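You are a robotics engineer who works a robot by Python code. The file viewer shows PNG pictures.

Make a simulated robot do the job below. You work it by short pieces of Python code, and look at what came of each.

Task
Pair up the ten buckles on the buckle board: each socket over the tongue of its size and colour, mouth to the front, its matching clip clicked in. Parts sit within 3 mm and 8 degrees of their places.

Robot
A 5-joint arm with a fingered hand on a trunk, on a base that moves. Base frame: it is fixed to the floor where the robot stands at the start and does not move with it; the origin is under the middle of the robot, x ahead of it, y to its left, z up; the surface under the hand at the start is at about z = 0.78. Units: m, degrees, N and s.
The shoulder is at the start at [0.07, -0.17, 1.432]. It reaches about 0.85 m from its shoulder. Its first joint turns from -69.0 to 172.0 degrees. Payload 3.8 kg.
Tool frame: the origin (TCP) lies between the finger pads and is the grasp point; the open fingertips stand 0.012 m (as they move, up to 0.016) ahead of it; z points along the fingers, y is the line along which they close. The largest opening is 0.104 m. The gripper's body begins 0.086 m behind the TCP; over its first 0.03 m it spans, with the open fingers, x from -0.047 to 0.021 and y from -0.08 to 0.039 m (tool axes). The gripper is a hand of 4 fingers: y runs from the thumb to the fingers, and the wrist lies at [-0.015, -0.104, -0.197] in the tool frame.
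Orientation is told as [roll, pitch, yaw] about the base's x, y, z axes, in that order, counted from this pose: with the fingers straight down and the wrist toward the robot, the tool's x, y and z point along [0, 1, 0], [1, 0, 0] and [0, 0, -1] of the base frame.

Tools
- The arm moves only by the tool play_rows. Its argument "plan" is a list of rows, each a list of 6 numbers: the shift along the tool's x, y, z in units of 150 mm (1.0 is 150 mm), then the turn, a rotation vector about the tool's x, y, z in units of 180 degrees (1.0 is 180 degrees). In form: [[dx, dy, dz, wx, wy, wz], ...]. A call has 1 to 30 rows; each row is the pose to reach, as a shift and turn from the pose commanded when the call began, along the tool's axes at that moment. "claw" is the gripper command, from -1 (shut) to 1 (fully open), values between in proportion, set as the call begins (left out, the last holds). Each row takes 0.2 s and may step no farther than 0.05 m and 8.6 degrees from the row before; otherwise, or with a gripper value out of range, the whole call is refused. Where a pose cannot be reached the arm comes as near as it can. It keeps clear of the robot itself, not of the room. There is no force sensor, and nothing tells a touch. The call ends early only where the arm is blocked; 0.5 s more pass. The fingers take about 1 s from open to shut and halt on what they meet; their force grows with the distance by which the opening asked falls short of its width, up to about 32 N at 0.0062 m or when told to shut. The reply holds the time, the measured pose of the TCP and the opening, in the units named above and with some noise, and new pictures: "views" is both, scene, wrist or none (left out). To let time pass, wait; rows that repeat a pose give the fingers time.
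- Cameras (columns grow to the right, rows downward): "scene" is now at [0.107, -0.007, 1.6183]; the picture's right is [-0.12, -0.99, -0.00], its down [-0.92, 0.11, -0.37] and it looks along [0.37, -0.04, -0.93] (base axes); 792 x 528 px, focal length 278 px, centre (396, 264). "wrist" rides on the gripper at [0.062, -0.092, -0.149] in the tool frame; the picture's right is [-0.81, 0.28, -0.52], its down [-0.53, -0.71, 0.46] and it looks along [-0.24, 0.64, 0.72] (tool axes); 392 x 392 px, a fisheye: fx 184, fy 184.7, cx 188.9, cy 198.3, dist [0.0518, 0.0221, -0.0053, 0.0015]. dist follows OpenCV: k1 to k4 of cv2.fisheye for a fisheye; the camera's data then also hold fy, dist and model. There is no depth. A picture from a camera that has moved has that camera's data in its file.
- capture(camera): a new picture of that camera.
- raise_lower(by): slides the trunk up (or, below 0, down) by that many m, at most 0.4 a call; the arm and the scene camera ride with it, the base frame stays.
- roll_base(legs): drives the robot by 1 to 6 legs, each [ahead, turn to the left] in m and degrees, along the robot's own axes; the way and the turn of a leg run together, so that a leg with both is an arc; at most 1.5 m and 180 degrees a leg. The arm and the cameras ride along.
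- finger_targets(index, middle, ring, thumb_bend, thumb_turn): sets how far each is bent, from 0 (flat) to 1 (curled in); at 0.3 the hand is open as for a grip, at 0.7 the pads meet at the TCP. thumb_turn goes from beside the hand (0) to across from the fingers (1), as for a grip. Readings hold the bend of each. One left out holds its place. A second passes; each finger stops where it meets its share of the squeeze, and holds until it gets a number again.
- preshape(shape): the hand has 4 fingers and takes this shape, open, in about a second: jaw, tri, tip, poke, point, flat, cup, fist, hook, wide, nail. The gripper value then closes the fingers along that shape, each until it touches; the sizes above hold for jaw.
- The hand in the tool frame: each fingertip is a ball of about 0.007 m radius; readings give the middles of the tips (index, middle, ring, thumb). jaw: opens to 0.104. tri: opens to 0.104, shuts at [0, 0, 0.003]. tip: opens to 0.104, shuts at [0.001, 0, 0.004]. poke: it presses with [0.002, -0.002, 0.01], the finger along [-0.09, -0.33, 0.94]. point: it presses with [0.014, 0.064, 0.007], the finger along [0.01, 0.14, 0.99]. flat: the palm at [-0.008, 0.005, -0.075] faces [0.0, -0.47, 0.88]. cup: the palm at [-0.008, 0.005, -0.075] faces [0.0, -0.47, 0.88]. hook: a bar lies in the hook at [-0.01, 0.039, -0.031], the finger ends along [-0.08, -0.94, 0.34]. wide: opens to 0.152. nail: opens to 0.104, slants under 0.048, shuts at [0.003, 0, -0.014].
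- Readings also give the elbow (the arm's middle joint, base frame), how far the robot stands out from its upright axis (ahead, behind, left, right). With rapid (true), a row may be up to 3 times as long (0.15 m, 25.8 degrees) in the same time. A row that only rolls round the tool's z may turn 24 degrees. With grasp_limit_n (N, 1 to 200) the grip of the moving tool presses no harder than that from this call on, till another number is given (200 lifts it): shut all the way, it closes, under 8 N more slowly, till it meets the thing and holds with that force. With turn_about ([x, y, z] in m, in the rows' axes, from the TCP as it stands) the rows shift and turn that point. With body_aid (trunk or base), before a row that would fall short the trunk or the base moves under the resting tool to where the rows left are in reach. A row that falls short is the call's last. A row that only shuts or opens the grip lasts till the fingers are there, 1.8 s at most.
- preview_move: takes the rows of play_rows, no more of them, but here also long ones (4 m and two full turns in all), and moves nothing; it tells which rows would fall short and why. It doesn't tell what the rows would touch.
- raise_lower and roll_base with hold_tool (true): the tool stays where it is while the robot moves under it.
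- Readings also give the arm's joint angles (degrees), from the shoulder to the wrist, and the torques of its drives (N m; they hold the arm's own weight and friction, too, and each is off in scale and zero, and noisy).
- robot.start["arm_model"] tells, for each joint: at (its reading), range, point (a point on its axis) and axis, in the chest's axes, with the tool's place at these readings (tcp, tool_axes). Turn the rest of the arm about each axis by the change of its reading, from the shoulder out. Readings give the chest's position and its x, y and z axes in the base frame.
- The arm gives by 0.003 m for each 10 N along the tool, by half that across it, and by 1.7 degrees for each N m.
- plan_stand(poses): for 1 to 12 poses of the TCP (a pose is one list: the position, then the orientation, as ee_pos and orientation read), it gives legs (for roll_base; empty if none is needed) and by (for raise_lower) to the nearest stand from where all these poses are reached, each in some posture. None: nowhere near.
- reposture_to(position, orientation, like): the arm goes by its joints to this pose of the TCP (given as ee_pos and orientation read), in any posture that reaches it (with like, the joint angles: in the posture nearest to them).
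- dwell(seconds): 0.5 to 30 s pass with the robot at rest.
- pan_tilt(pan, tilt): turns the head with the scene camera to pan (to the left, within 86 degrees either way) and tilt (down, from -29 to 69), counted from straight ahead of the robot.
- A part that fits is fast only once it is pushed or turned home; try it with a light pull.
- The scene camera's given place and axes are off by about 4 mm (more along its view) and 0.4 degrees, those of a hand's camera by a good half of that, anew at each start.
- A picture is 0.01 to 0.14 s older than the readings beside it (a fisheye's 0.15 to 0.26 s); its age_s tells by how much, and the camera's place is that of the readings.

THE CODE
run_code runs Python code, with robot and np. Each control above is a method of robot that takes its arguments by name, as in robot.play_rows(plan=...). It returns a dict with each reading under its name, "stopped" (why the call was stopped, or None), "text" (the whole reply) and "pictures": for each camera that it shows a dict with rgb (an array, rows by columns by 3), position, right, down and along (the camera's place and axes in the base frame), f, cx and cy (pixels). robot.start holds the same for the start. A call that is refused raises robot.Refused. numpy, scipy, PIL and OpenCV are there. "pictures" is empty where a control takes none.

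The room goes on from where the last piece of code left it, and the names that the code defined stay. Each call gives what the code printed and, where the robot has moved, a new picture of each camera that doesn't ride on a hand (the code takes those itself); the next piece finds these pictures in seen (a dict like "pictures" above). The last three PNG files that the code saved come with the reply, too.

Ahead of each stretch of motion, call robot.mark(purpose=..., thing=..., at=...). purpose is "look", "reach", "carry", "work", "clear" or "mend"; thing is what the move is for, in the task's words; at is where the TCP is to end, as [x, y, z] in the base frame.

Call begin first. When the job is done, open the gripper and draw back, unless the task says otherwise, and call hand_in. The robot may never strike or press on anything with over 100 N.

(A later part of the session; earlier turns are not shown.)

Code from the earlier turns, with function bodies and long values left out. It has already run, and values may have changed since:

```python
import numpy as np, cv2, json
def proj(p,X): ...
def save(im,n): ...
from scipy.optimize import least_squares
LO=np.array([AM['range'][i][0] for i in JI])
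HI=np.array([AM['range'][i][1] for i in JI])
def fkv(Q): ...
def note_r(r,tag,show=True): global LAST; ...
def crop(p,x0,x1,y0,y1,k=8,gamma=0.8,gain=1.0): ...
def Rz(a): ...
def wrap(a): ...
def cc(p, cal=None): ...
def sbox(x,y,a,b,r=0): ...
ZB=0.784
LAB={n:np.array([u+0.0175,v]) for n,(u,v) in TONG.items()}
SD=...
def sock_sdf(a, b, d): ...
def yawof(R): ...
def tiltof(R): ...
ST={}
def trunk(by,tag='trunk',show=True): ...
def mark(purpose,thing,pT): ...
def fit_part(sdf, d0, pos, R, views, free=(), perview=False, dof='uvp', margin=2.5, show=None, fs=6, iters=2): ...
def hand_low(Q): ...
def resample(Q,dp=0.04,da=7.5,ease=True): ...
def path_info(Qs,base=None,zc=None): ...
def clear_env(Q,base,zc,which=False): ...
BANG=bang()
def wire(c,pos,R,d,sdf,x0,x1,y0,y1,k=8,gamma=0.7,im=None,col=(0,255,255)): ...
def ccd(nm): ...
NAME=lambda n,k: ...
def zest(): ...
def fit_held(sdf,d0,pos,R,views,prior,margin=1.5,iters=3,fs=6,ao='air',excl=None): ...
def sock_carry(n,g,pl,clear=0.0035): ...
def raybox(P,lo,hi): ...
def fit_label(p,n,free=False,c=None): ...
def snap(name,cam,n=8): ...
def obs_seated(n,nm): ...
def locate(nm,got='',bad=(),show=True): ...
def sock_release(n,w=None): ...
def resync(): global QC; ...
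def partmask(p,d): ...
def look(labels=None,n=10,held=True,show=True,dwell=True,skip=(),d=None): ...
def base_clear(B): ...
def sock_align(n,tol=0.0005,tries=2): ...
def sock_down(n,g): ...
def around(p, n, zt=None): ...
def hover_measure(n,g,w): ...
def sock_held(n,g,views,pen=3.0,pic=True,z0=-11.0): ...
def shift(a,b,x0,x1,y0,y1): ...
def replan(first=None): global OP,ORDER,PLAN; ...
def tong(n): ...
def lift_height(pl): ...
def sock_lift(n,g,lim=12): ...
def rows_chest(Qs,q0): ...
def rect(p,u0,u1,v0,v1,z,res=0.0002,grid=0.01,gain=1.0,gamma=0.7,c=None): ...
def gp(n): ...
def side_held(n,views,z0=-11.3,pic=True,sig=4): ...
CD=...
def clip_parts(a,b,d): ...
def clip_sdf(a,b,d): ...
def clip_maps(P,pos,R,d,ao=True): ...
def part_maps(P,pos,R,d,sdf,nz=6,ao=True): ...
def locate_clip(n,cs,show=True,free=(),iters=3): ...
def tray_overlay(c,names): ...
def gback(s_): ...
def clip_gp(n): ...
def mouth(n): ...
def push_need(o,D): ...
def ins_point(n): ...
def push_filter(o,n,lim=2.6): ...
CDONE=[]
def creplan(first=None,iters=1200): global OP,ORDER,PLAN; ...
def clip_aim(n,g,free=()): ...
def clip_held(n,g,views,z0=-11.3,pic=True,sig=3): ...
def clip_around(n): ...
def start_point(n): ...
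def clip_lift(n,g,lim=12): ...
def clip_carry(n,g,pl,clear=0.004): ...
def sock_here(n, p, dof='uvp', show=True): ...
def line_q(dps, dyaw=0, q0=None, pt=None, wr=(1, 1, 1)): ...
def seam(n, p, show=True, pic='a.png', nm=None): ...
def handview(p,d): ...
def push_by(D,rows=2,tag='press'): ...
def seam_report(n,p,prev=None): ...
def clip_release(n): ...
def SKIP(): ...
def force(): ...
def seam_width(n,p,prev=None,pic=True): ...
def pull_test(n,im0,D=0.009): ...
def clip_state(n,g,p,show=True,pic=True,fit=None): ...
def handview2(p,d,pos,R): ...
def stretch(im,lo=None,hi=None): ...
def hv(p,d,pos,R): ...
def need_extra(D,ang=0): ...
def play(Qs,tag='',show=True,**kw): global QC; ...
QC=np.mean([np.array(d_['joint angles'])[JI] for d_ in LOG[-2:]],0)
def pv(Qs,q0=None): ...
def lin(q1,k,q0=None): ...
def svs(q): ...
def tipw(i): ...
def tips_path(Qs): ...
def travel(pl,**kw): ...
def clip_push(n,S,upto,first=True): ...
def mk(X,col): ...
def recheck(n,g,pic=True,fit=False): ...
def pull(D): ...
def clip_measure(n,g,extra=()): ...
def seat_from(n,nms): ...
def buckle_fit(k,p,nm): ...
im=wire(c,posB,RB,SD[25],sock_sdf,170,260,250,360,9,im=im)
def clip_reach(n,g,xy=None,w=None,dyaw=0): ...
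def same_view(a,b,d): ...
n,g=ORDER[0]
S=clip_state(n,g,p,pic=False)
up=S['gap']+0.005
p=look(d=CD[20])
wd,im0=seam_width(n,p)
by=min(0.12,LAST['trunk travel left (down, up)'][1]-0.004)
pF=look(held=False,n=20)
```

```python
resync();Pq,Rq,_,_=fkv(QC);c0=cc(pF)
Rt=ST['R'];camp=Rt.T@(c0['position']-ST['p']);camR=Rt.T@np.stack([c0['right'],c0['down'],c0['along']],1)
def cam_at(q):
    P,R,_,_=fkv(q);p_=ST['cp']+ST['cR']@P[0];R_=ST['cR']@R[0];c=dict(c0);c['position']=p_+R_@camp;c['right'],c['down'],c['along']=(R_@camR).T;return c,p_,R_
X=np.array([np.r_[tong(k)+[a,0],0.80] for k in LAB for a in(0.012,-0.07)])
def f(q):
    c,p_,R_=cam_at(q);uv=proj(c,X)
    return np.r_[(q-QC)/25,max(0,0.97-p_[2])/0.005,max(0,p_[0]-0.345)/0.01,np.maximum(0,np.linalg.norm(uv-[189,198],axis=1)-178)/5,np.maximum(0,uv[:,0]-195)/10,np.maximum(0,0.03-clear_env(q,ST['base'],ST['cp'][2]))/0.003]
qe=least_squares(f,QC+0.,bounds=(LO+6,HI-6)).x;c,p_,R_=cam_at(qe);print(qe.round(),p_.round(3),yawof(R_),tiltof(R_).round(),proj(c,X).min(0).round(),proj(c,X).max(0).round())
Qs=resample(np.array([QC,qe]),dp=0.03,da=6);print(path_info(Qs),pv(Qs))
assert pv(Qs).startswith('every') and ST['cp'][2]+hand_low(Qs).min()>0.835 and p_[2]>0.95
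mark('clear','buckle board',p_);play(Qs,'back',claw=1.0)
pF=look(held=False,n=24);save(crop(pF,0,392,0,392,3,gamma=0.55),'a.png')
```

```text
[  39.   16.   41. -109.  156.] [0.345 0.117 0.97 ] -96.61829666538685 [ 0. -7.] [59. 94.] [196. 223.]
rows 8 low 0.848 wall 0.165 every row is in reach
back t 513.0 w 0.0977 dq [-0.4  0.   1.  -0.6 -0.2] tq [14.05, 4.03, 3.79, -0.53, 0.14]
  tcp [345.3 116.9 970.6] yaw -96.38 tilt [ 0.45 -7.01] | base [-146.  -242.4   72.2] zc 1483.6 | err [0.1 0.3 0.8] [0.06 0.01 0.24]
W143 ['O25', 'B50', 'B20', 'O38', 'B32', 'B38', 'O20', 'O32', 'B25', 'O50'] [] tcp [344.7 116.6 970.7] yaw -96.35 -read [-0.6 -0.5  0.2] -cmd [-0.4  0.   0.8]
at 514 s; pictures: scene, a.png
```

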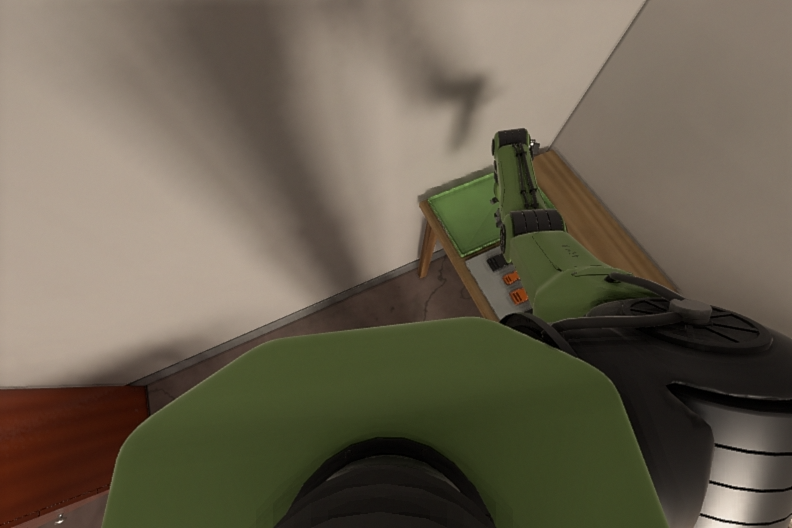

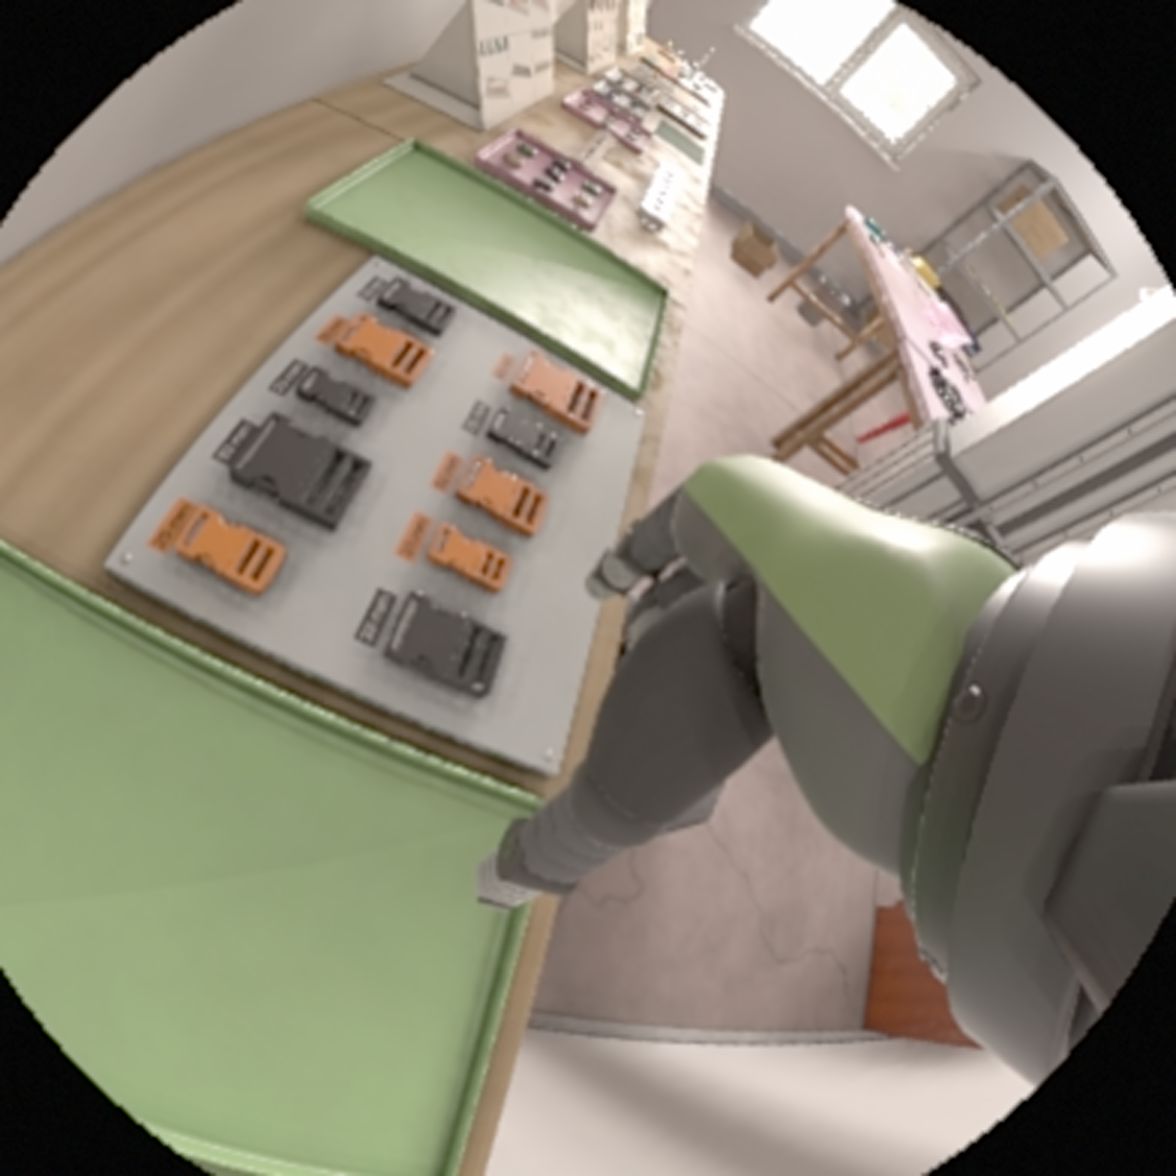

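```python
def buckle_sdf(a,b,d):
    s,c=d['S'],d['C'];body,slot=sock_sdf(a,b,s);cb,cs,_=clip_parts(s['L']-s['s0']-a,b,c)
    fill=sbox(a-(s['L']-s['s0']-s['an']),b,8,s['W']/2-2.5)
    return np.minimum(np.minimum(body,cb-0.1),fill),np.minimum(slot,cs)
for nm in ('W143','W142'):
    c=ccd(nm);out=[]
    for k in LAB:
        s_=int(k[1:]);d=dict(SD[s_],S=SD[s_],C=CD[s_]);d['L']=SD[s_]['L']+CD[s_]['Lb']
        if nm=='W142' and k=='O25': continue
        pos,R,_=fit_part(buckle_sdf,d,np.r_[tong(k),ZB],Rz(180+BANG),[c],margin=1.5,iters=2)[0]
        out.append('%s (%.1f,%.1f) %.1fdeg'%(k,*((pos[:2]-tong(k))*1e3),wrap(np.degrees(np.arctan2(R[1,0],R[0,0]))-180-BANG)))
    print(nm,' | '.join(out))
c=ccd('W143');im=None
for k in LAB:
    s_=int(k[1:]);d=dict(SD[s_],S=SD[s_],C=CD[s_])
    im=wire(c,np.r_[tong(k),ZB],Rz(180+BANG),SD[s_],sock_sdf,40,210,80,240,8,gamma=0.55,im=im)
    im=wire(c,np.r_[mouth(k),ZB],Rz(BANG),dict(CD[s_]),lambda a,b,d:clip_parts(a,b,d)[:2],40,210,80,240,8,im=im,col=(0,255,0))
save(im,'a.png')
```

```text
Traceback (most recent call last):
  File "code213", line 10, in <module>
    pos,R,_=fit_part(buckle_sdf,d,np.r_[tong(k),ZB],Rz(180+BANG),[c],margin=1.5,iters=2)[0]
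            ~~~~~~~~^^^^^^^^^^^^^^^^^^^^^^^^^^^^^^^^^^^^^^^^^^^^^^^^^^^^^^^^^^^^^^^^^^^^
  File "code28", line 18, in fit_part
    for i,P in enumerate(Ps): P.m=P.valid&(part_maps(P,*un(x,i),sdf)[1]<max(margin+(1.5 if it<iters-1 else 0),1.6*P.px*1e3));P.key=None
                                           ~~~~~~~~~^^^^^^^^^^^^^^^^
  File "code108", line 31, in part_maps
    return clip_maps(P,pos,R,d,ao) if sdf is clip_sdf else sock_maps(P,pos,R,d,sdf,nz,ao)
                                                           ~~~~~~~~~^^^^^^^^^^^^^^^^^^^^^
  File "code29", line 11, in part_maps
    maps=[ct*(1-cl),ct*cl,1-cs]+[side*w for w in sdf.classes(ae,be,d)]
                                                 ^^^^^^^^^^^
AttributeError: 'function' object has no attribute 'classes'
at 514 s; pictures: none, as the robot has not moved
```

```python
buckle_sdf.classes=lambda a,b,d:sock_sdf.classes(a,b,d['S'])
for nm in ('W143','W142'):
    c=ccd(nm);out=[]
    for k in LAB:
        s_=int(k[1:]);d=dict(SD[s_],S=SD[s_],C=CD[s_]);d['L']=SD[s_]['L']+CD[s_]['Lb']
        if nm=='W142' and k=='O25': continue
        pos,R,_=fit_part(buckle_sdf,d,np.r_[tong(k),ZB],Rz(180+BANG),[c],margin=1.5,iters=2)[0]
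        out.append('%s (%.1f,%.1f) %.1fdeg'%(k,*((pos[:2]-tong(k))*1e3),wrap(np.degrees(np.arctan2(R[1,0],R[0,0]))-180-BANG)))
    print(nm,' | '.join(out))
c=ccd('W143');im=None
for k in LAB:
    s_=int(k[1:])
    im=wire(c,np.r_[tong(k),ZB],Rz(180+BANG),SD[s_],sock_sdf,40,210,80,240,8,gamma=0.55,im=im)
    im=wire(c,np.r_[mouth(k),ZB],Rz(BANG),dict(CD[s_]),lambda a,b,d:clip_parts(a,b,d)[:2],40,210,80,240,8,im=im,col=(0,255,0))
save(im,'a.png')
```

```text
W143 O25 (-1.0,0.0) 0.7deg | B50 (3.3,0.1) 0.0deg | B20 (0.9,1.0) 0.5deg | O38 (-0.7,0.3) 0.7deg | B32 (3.2,1.6) 1.6deg | B38 (-0.1,0.5) 0.5deg | O20 (-0.6,-0.2) 0.6deg | O32 (-0.2,0.0) -0.7deg | B25 (-1.2,-0.7) -0.6deg | O50 (0.2,1.1) -0.3deg
W142 B50 (0.2,0.5) -0.3deg | B20 (0.7,0.3) 0.3deg | O38 (-0.9,-0.7) 0.5deg | B32 (1.6,1.7) 1.6deg | B38 (-0.8,0.0) 0.2deg | O20 (-1.3,-0.6) 0.1deg | O32 (-0.8,-0.6) -0.7deg | B25 (-1.2,-1.3) -0.2deg | O50 (-0.6,-0.0) 0.1deg
at 514 s; pictures: a.png
```

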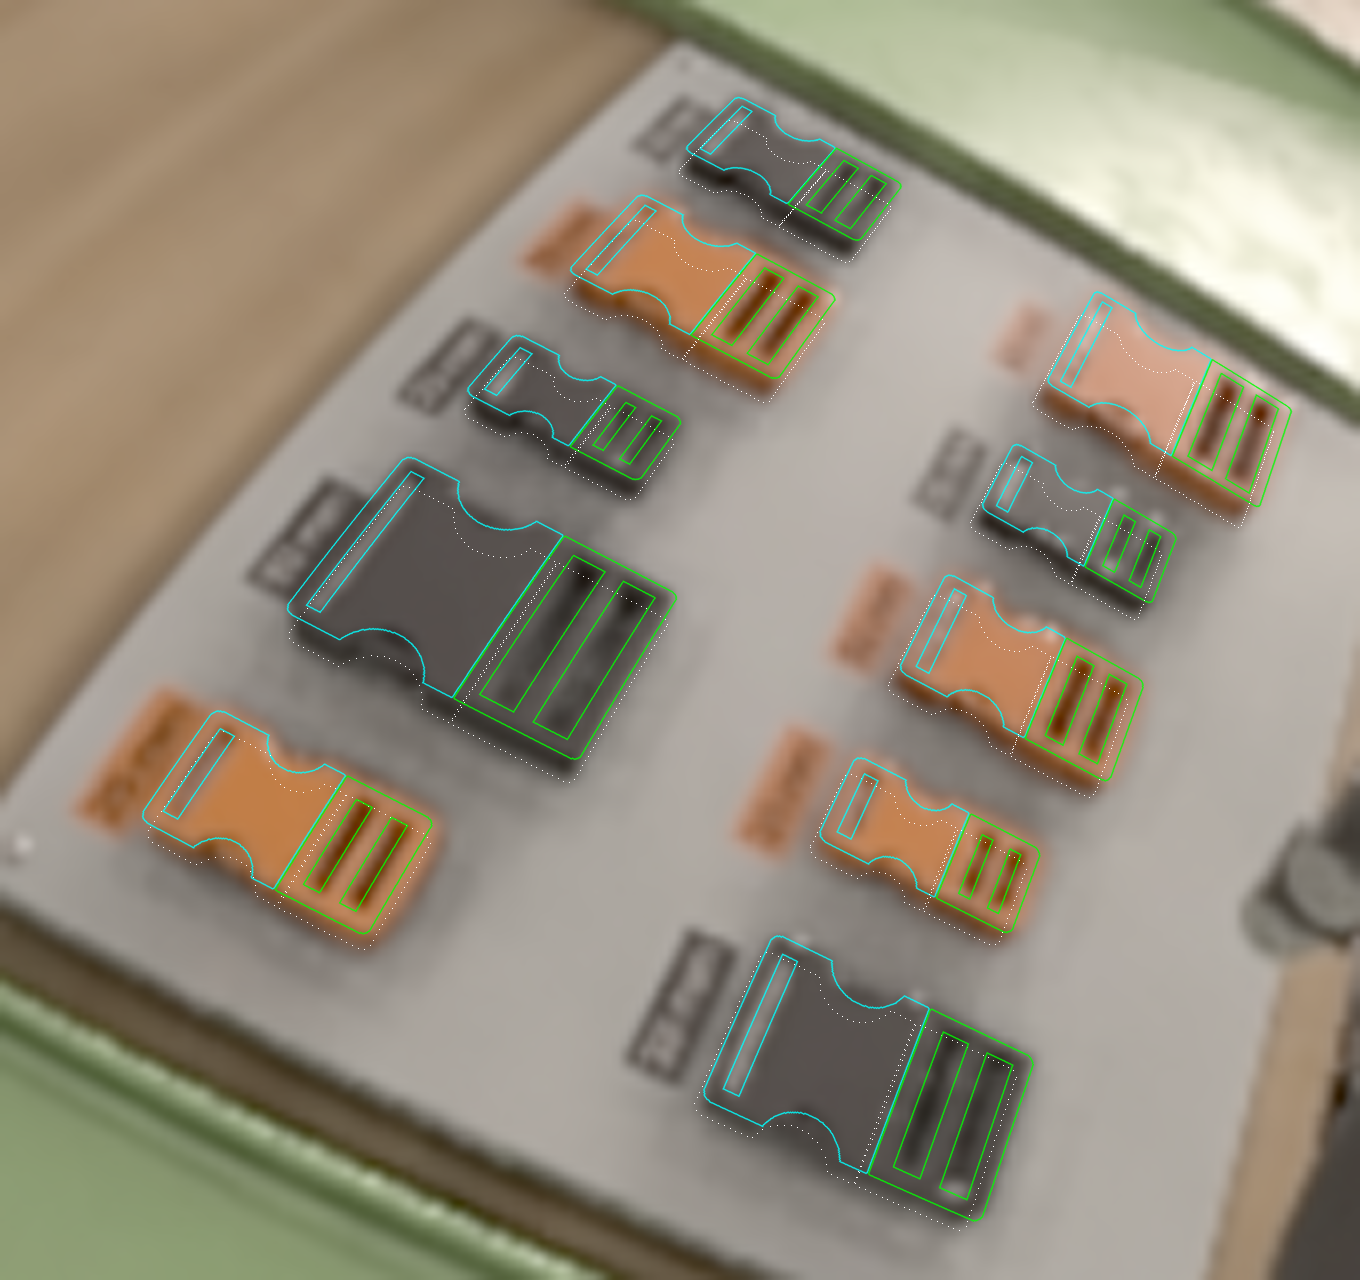

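```python
ims=[]
for k,nms in (('B50',('W100','W101','W102')),('B32',('W124','W133','W135'))):
    s_=int(k[1:]);d=dict(SD[s_],S=SD[s_],C=CD[s_]);d['L']=SD[s_]['L']+CD[s_]['Lb']
    for nm in nms:
        c=ccd(nm);pos,R,_=fit_part(buckle_sdf,d,np.r_[tong(k),ZB],Rz(180+BANG),[c],margin=1.0,iters=2)[0]
        print(k,nm,((pos[:2]-tong(k))*1e3).round(1),'%.1f deg'%wrap(np.degrees(np.arctan2(R[1,0],R[0,0]))-180-BANG),'px %.2f mm'%(fit_part.Ps[0].px*1e3))
    c=ccd(nms[0]);uv=proj(c,np.r_[mouth(k)+[0.008,0],0.80]).round().astype(int);bx=(uv[0]-45,uv[0]+45,uv[1]-40,uv[1]+40)
    im=wire(c,np.r_[tong(k),ZB],Rz(180+BANG),SD[s_],sock_sdf,*bx,8,gamma=0.55)
    ims.append(wire(c,np.r_[mouth(k),ZB],Rz(BANG),dict(CD[s_]),lambda a,b,d:clip_parts(a,b,d)[:2],*bx,8,im=im,col=(0,255,0)))
save(np.concatenate(ims,1),'a.png')
```

```text
B50 W100 [-0.9 -1.1] -0.8 deg px 1.25 mm
B50 W101 [0.8 0.1] -0.4 deg px 1.27 mm
B50 W102 [ 0.5 -0.2] -0.6 deg px 1.26 mm
B32 W124 [-2.1  2.2] 0.5 deg px 1.27 mm
B32 W133 [-1.2 -1.2] -0.3 deg px 1.52 mm
B32 W135 [-1.4 -1.7] -0.5 deg px 1.53 mm
at 514 s; pictures: a.png
```

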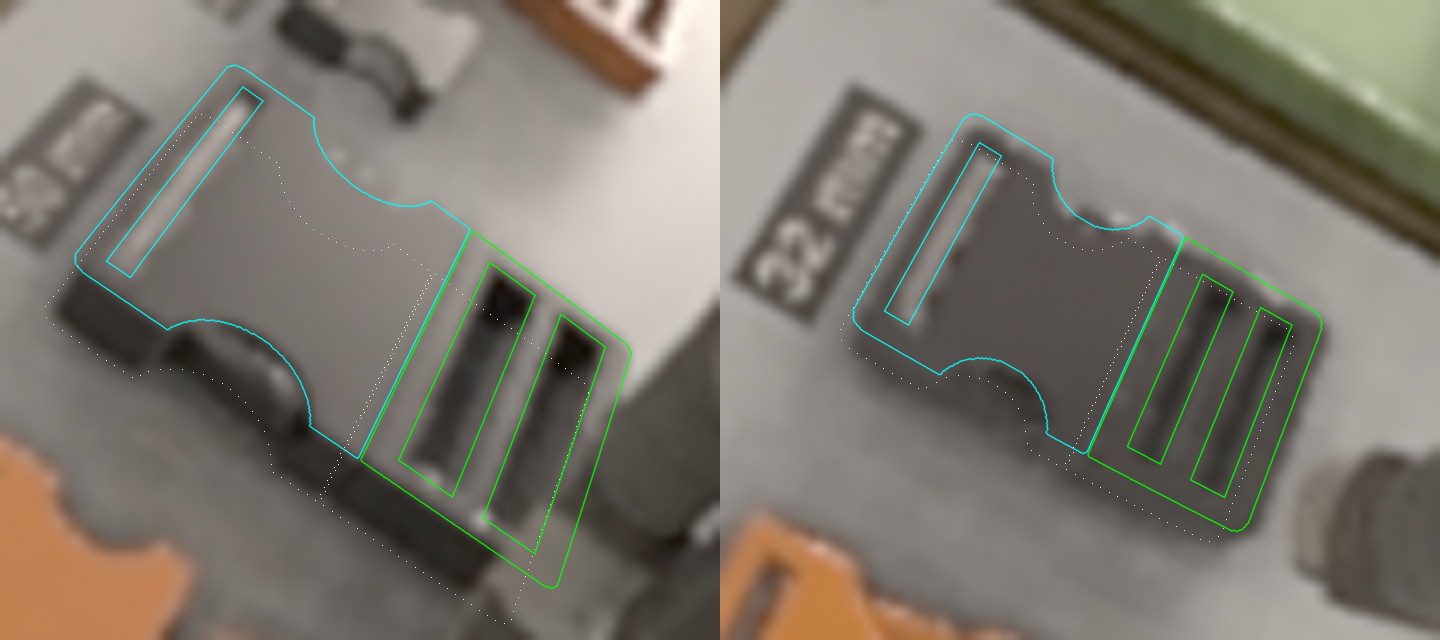

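Request:
hand_in()

```text
Handed in.
```

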